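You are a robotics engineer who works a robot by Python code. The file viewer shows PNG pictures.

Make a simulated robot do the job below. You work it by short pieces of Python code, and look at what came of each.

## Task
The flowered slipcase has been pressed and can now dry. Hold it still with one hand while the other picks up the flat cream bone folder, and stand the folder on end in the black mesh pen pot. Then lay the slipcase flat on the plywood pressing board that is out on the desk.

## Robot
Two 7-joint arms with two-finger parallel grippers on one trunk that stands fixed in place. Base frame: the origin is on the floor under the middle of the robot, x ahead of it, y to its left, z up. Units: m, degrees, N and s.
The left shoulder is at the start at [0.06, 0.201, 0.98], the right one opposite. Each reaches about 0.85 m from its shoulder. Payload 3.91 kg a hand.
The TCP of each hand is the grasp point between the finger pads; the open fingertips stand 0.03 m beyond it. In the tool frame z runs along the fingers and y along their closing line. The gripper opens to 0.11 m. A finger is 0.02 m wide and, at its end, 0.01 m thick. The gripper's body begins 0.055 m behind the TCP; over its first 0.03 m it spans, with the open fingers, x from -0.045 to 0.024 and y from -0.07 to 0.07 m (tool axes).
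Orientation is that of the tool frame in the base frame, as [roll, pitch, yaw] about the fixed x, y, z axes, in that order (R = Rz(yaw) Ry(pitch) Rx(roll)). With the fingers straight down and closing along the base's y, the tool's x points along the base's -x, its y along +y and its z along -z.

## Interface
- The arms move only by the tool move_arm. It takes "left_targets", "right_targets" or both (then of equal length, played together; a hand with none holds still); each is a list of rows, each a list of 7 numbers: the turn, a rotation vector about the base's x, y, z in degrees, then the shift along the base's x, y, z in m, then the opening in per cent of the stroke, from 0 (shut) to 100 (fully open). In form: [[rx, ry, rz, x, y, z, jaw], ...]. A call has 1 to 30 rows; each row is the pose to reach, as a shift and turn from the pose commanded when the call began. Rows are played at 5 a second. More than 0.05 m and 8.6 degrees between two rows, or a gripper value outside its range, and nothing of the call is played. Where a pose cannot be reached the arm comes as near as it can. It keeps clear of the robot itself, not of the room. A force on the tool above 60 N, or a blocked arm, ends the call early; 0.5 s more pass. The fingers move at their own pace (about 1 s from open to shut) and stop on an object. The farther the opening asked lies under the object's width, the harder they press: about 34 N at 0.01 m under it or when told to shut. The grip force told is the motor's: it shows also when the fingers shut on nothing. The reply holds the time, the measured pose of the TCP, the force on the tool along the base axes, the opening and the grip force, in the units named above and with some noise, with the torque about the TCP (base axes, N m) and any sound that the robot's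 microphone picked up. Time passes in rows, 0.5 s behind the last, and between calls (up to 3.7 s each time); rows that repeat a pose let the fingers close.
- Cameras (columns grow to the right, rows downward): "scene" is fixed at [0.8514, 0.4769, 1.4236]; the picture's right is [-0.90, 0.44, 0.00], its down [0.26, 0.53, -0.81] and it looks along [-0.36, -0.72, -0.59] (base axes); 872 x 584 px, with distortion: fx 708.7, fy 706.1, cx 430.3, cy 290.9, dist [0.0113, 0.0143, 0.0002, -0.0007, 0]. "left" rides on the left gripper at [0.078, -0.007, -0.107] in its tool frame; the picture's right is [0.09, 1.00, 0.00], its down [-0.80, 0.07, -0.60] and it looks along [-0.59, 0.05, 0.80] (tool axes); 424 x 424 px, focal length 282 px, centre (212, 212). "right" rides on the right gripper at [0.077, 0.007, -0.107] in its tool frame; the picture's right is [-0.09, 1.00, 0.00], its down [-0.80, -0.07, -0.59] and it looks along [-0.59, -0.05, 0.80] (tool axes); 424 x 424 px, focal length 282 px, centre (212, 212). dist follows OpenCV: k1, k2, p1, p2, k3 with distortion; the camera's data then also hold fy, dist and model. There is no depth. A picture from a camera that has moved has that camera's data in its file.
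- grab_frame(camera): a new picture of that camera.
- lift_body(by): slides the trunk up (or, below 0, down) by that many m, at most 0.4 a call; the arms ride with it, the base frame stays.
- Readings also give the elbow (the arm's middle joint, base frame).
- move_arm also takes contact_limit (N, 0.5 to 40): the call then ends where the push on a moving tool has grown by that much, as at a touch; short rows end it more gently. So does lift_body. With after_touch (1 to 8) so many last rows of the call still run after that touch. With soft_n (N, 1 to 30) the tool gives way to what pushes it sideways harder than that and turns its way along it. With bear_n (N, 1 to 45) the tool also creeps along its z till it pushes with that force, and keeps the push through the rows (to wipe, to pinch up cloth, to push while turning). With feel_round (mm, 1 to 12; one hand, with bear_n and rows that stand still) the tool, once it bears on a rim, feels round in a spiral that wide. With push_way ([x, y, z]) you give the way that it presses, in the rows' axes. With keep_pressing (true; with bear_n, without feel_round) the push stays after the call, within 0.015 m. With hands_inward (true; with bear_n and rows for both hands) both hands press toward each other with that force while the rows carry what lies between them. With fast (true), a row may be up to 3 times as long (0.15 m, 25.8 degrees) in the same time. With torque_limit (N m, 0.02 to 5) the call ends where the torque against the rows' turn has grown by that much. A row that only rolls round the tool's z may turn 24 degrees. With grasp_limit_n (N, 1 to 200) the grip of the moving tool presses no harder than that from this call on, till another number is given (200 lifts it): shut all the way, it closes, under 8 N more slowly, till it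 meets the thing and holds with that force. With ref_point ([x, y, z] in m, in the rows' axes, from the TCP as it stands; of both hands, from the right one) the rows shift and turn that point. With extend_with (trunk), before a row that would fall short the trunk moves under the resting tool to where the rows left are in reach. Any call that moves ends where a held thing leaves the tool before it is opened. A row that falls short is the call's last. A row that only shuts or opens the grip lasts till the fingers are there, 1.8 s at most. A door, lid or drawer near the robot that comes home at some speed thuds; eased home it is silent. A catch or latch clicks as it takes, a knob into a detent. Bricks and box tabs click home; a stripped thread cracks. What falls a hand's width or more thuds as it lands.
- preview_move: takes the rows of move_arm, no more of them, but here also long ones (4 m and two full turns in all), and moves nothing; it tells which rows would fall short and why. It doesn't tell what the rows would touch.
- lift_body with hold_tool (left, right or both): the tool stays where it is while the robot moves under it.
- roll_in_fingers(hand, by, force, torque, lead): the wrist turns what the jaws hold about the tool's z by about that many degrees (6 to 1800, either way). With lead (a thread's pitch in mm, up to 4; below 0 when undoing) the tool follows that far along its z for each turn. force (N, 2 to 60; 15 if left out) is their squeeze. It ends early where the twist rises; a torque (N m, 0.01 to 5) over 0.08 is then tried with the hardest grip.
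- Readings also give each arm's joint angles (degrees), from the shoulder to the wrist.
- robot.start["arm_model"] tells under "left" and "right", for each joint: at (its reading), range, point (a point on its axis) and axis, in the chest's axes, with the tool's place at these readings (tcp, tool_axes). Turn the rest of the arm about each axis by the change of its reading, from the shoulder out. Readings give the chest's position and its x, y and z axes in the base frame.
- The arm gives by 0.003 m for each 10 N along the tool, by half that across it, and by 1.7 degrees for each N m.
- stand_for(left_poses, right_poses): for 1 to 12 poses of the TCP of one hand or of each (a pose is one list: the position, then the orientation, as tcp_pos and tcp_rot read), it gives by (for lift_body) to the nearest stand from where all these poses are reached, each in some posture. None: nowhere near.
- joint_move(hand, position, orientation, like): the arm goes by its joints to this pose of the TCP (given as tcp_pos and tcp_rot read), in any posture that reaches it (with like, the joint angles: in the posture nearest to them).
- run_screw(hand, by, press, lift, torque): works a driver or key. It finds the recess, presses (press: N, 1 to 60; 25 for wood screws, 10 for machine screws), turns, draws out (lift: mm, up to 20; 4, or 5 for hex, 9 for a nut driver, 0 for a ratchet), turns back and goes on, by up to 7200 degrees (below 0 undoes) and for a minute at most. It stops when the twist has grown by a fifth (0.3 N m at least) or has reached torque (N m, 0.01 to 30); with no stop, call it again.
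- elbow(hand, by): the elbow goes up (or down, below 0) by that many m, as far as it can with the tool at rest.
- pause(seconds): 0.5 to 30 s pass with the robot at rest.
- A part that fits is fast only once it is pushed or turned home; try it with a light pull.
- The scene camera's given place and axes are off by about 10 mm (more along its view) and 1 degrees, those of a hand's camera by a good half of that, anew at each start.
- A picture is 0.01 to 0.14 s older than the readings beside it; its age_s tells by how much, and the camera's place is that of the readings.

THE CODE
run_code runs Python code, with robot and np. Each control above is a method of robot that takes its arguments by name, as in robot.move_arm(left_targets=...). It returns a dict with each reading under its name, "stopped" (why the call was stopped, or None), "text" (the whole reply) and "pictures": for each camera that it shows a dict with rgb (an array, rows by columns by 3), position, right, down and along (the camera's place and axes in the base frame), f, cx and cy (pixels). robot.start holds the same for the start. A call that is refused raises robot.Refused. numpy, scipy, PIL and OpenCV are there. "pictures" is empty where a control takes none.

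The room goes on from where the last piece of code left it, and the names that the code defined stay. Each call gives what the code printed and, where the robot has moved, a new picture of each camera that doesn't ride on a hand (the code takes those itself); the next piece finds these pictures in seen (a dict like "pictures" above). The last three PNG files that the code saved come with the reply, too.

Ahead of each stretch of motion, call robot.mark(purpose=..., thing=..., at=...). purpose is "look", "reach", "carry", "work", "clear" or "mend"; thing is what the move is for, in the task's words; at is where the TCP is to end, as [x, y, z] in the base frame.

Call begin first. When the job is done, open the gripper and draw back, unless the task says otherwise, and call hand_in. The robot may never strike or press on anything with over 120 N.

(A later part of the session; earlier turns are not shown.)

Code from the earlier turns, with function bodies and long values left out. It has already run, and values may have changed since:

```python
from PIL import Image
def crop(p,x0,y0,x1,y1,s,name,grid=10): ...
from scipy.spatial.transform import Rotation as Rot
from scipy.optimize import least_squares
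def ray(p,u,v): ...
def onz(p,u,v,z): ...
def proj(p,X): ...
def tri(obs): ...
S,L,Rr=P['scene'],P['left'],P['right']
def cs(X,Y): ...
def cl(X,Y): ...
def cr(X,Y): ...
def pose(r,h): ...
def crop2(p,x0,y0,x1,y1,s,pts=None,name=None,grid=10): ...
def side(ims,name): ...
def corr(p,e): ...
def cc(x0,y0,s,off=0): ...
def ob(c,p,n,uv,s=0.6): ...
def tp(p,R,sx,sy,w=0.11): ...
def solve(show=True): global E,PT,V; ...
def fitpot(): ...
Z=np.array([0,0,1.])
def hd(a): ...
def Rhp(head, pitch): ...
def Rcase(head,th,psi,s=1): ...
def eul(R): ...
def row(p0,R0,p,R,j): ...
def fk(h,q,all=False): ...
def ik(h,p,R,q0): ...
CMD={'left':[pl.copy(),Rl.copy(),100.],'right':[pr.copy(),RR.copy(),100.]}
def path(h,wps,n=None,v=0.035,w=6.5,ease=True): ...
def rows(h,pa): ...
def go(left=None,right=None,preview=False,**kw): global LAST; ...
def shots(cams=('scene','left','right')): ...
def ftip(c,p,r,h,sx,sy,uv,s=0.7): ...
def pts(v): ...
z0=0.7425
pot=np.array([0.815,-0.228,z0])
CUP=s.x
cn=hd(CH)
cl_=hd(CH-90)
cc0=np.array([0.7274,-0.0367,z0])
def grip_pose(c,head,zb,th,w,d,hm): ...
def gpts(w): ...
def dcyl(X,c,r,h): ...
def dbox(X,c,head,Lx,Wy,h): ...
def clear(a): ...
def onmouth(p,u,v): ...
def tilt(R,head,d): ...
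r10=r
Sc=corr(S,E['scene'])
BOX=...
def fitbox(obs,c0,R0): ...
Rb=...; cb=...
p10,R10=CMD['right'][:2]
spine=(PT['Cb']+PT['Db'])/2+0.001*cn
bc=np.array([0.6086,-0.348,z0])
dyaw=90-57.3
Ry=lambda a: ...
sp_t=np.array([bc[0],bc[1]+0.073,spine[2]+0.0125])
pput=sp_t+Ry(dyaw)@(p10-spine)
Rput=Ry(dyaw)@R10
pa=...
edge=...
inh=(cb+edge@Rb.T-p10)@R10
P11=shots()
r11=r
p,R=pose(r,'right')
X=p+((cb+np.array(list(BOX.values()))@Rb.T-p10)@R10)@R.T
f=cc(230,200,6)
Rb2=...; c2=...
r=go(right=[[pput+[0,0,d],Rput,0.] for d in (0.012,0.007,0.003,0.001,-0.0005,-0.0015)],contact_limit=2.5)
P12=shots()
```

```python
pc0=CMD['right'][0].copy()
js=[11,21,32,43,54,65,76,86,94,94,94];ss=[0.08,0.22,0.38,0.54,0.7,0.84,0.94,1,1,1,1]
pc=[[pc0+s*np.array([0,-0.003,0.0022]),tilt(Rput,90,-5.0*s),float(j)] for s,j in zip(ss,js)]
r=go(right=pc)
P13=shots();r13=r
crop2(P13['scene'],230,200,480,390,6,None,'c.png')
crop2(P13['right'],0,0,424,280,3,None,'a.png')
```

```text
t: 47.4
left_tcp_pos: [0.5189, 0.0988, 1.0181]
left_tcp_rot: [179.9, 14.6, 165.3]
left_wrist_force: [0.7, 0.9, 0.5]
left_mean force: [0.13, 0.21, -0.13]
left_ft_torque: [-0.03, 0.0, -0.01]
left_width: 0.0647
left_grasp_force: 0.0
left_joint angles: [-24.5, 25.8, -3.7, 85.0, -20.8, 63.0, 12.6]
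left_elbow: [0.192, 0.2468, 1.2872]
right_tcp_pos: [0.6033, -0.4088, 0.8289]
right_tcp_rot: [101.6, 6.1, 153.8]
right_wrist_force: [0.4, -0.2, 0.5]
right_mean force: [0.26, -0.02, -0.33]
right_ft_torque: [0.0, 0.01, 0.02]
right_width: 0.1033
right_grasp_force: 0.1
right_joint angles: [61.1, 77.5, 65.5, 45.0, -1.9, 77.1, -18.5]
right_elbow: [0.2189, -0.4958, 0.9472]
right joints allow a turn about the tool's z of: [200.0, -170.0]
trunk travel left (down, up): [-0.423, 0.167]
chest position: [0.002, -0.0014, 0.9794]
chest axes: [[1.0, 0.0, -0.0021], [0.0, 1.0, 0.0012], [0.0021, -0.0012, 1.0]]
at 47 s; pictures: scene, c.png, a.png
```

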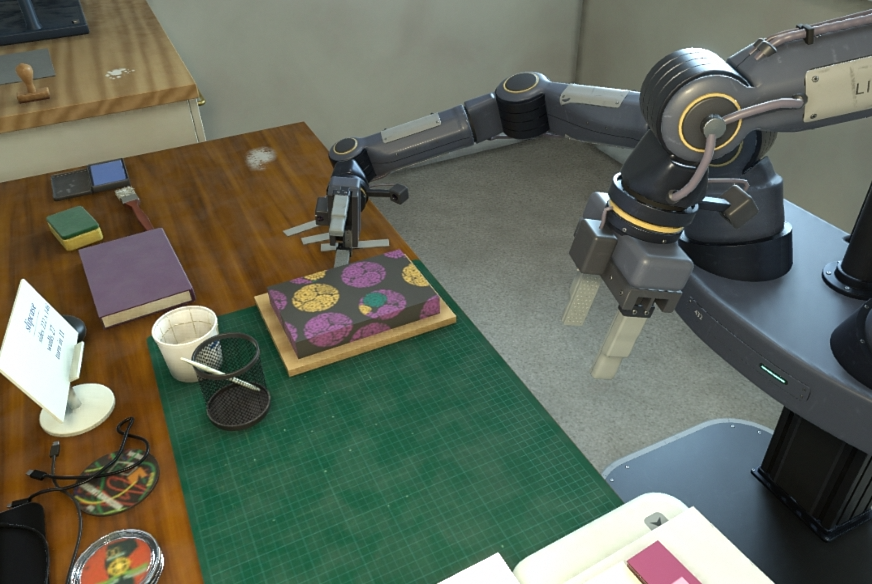

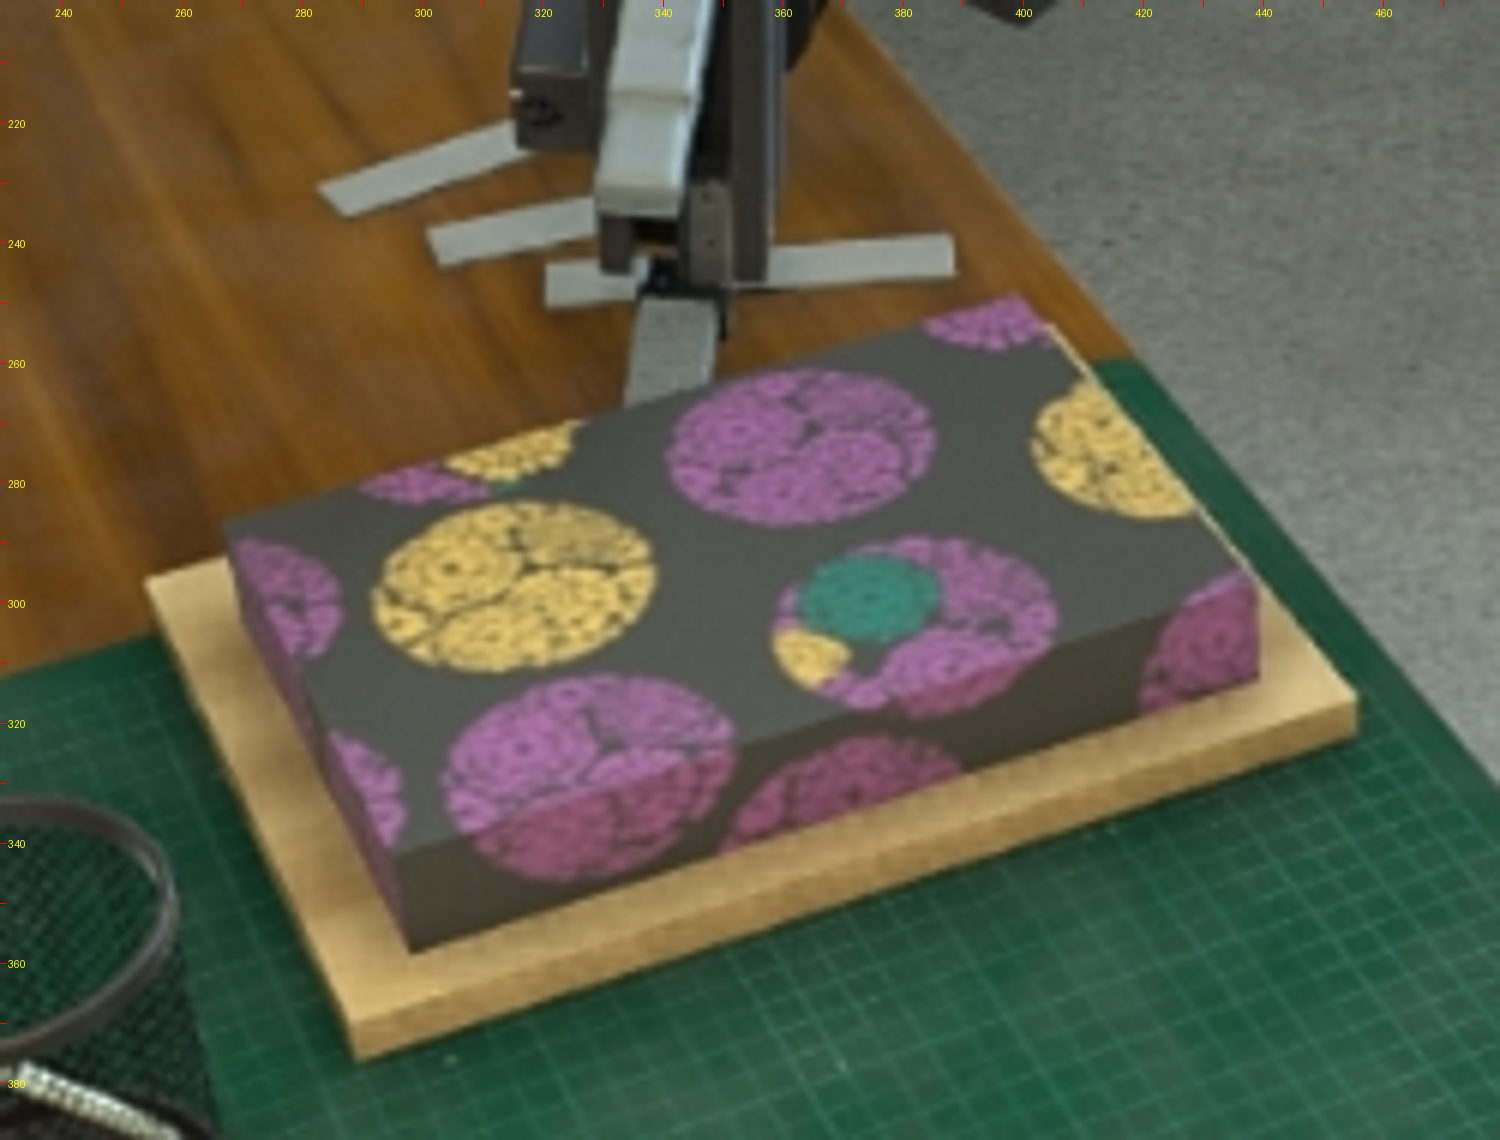

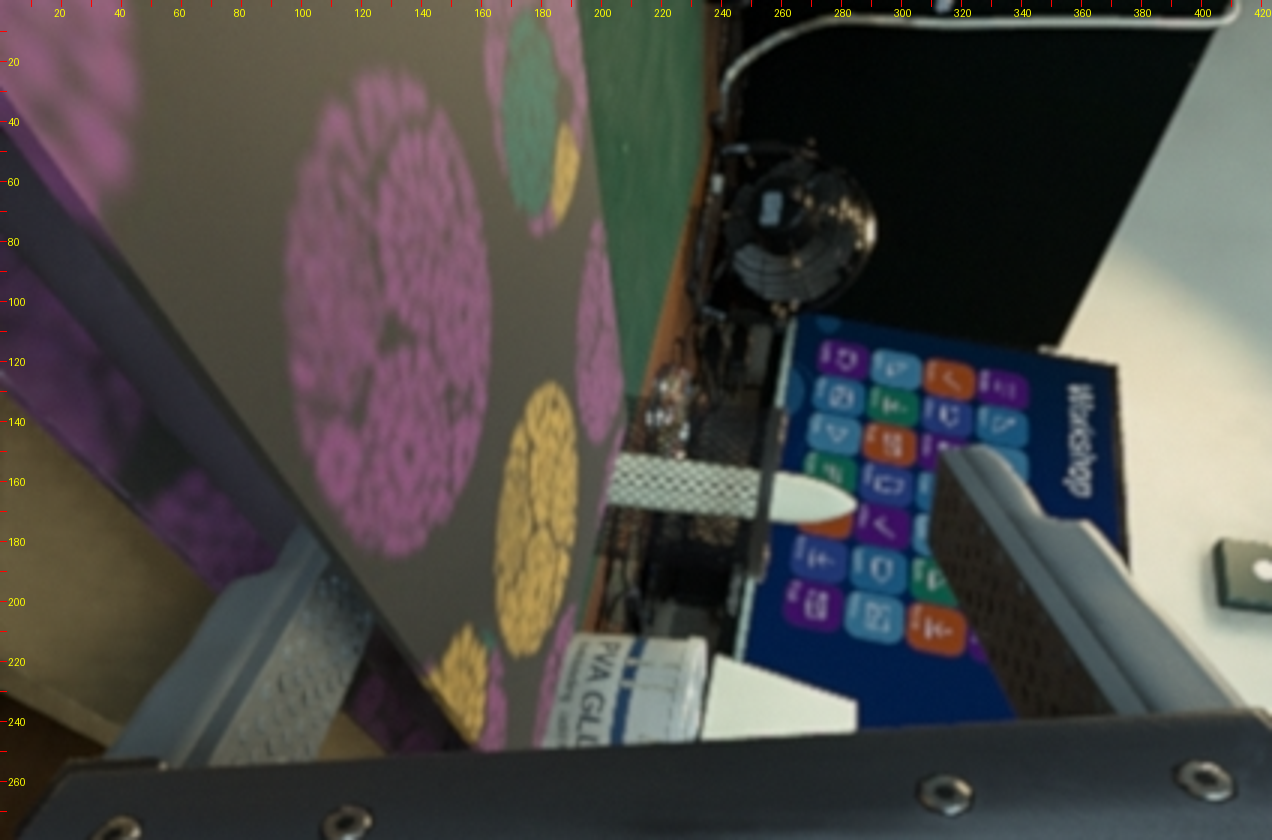

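```python
p,R,_=CMD['right']
fin=p+[-0.09,-0.06,0.14]
pa=[[p-d*hd(62)+[0,0,d*0.08],R,94.] for d in (0.006,0.018,0.031,0.043)]
save=list(CMD['right']);CMD['right']=list(pa[-1])
pa+=path('right',[(p+[-0.034,-0.052,0.025],R,96),(fin,tilt(R,90,8),100)],n=8)
CMD['right']=save
pv=robot.preview_move(right_targets=rows('right',pa))['text'];print(pv)
if 'every row' in pv:
    robot.mark(purpose='clear',thing='flowered slipcase',at=[float(a) for a in fin])
    r=go(right=pa)
    P14=shots()
    crop2(P14['scene'],140,220,480,440,5,None,'c.png')
    crop2(P14['left'],0,100,200,280,5,None,'a.png')
    d=np.abs(P14['scene']['rgb'].astype(int)-S['rgb']).max(2);Image.fromarray(np.clip(d*4,0,255).astype('uint8')).save('b.png')
```

```text
every row is in reach
t: 50.3
left_tcp_pos: [0.5194, 0.1, 1.0175]
left_tcp_rot: [179.9, 14.6, 165.3]
left_wrist_force: [0.8, -0.3, -0.2]
left_ft_torque: [0.01, -0.01, 0.02]
left_width: 0.0647
left_grasp_force: 0.1
left_joint angles: [-24.4, 25.9, -3.7, 84.8, -20.8, 62.9, 12.5]
left_elbow: [0.1943, 0.2479, 1.2876]
right_tcp_pos: [0.5116, -0.4687, 0.9689]
right_tcp_rot: [108.4, 9.6, 154.7]
right_wrist_force: [-0.5, 0.7, 0.1]
right_ft_torque: [-0.01, 0.02, 0.0]
right_width: 0.1074
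right_grasp_force: 0.1
right_joint angles: [76.0, 57.0, 71.4, 58.3, 0.9, 82.5, -12.1]
right_elbow: [0.1291, -0.524, 1.0601]
right joints allow a turn about the tool's z of: [200.0, -180.0]
trunk travel left (down, up): [-0.423, 0.167]
chest position: [0.0018, -0.0016, 0.9797]
chest axes: [[1.0, 0.0, -0.0019], [0.0, 1.0, 0.0013], [0.0019, -0.0013, 1.0]]
at 50 s; pictures: scene, c.png, a.png, b.png
```

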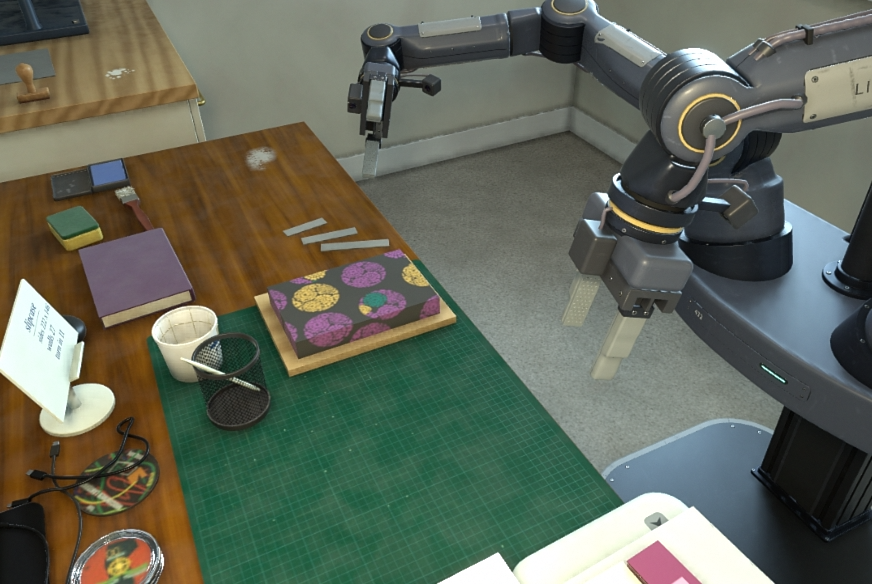

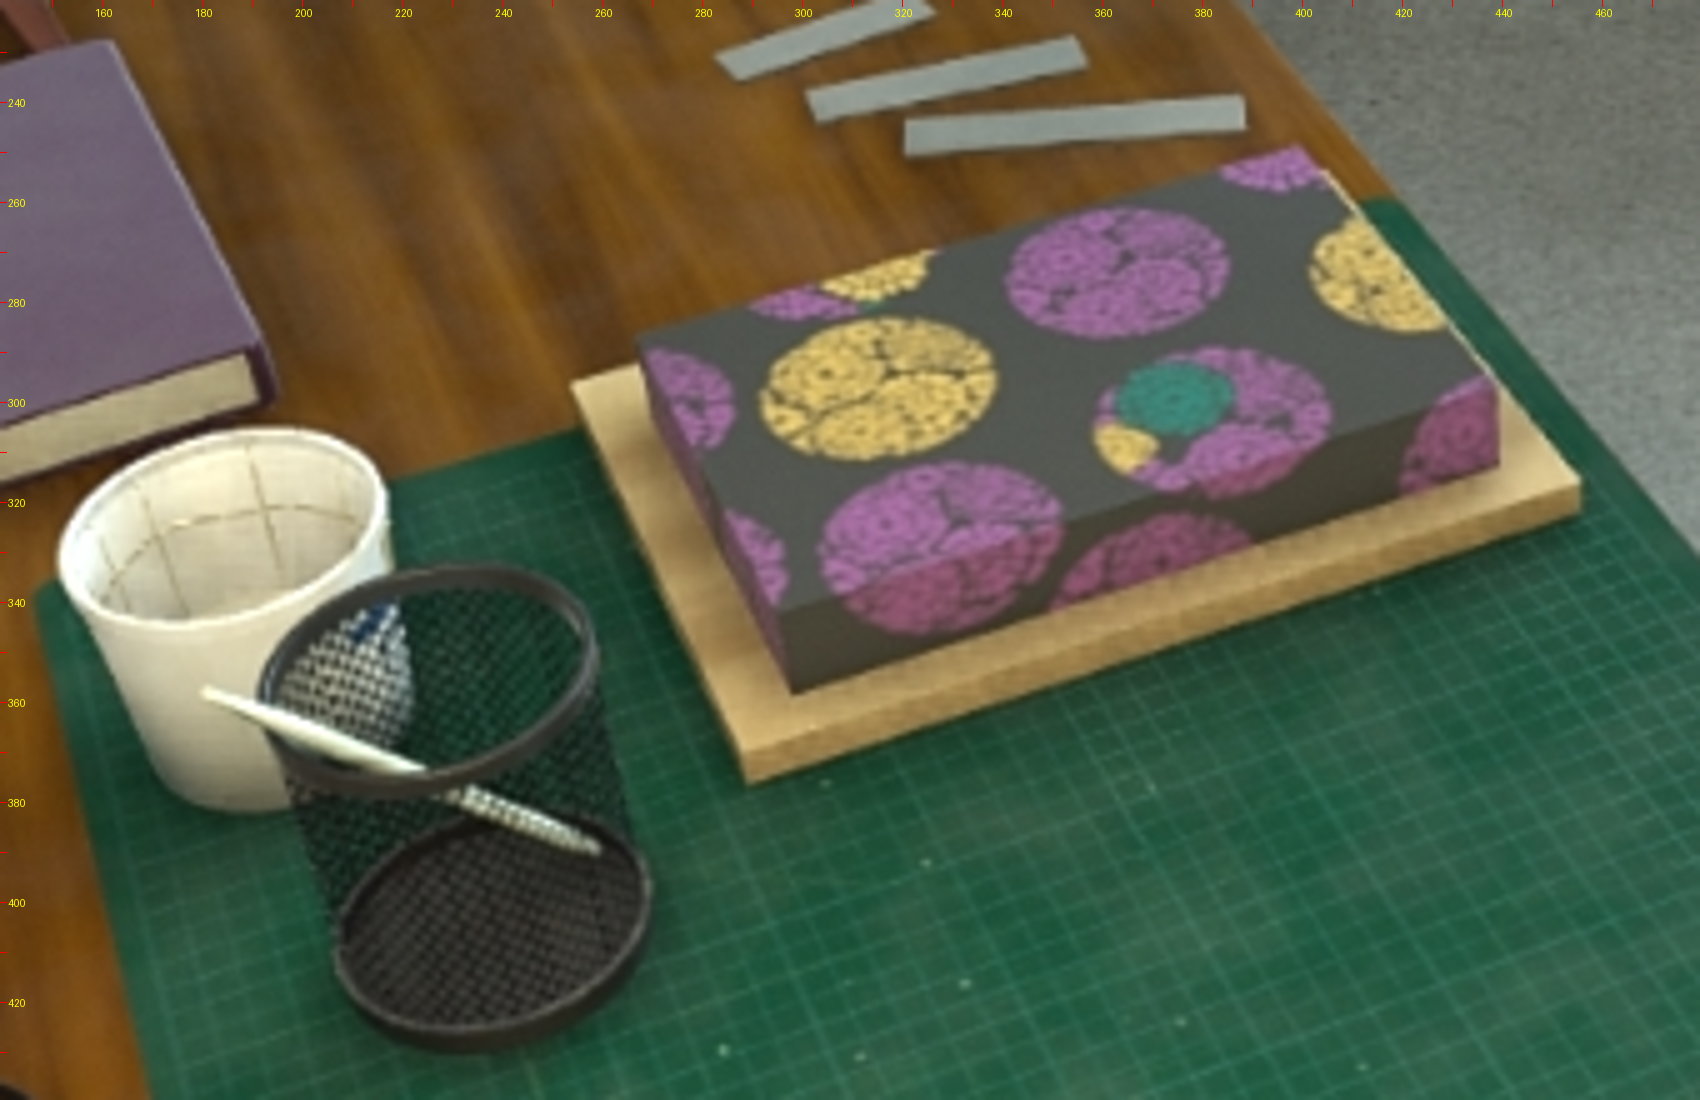

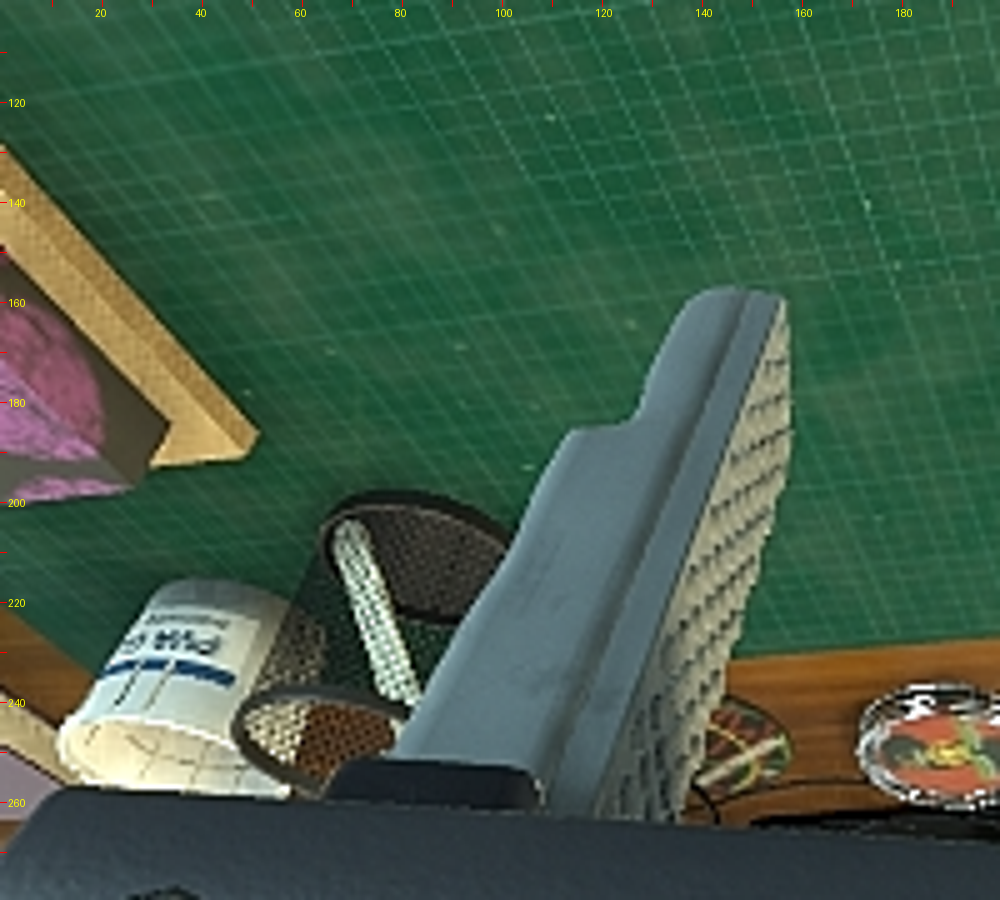

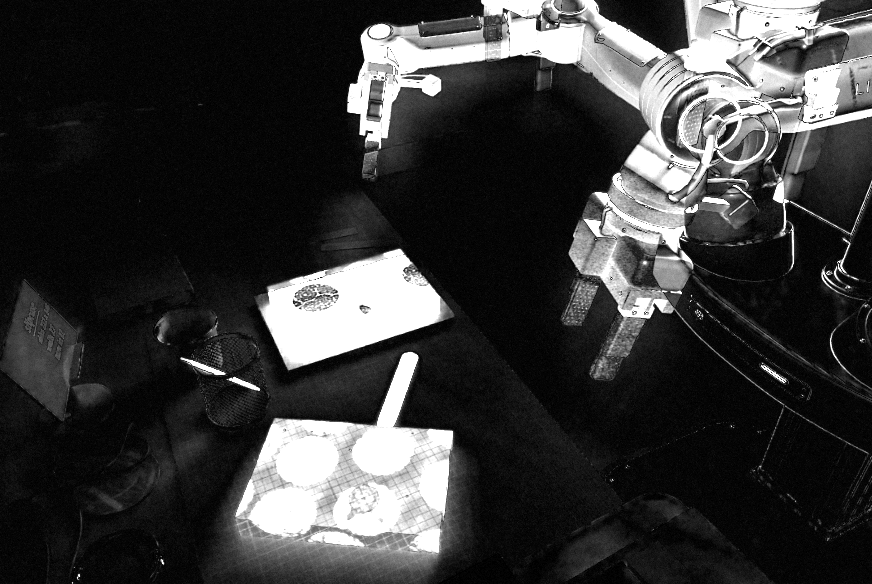

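Request:
hand_in()

```text
Handed in.
```

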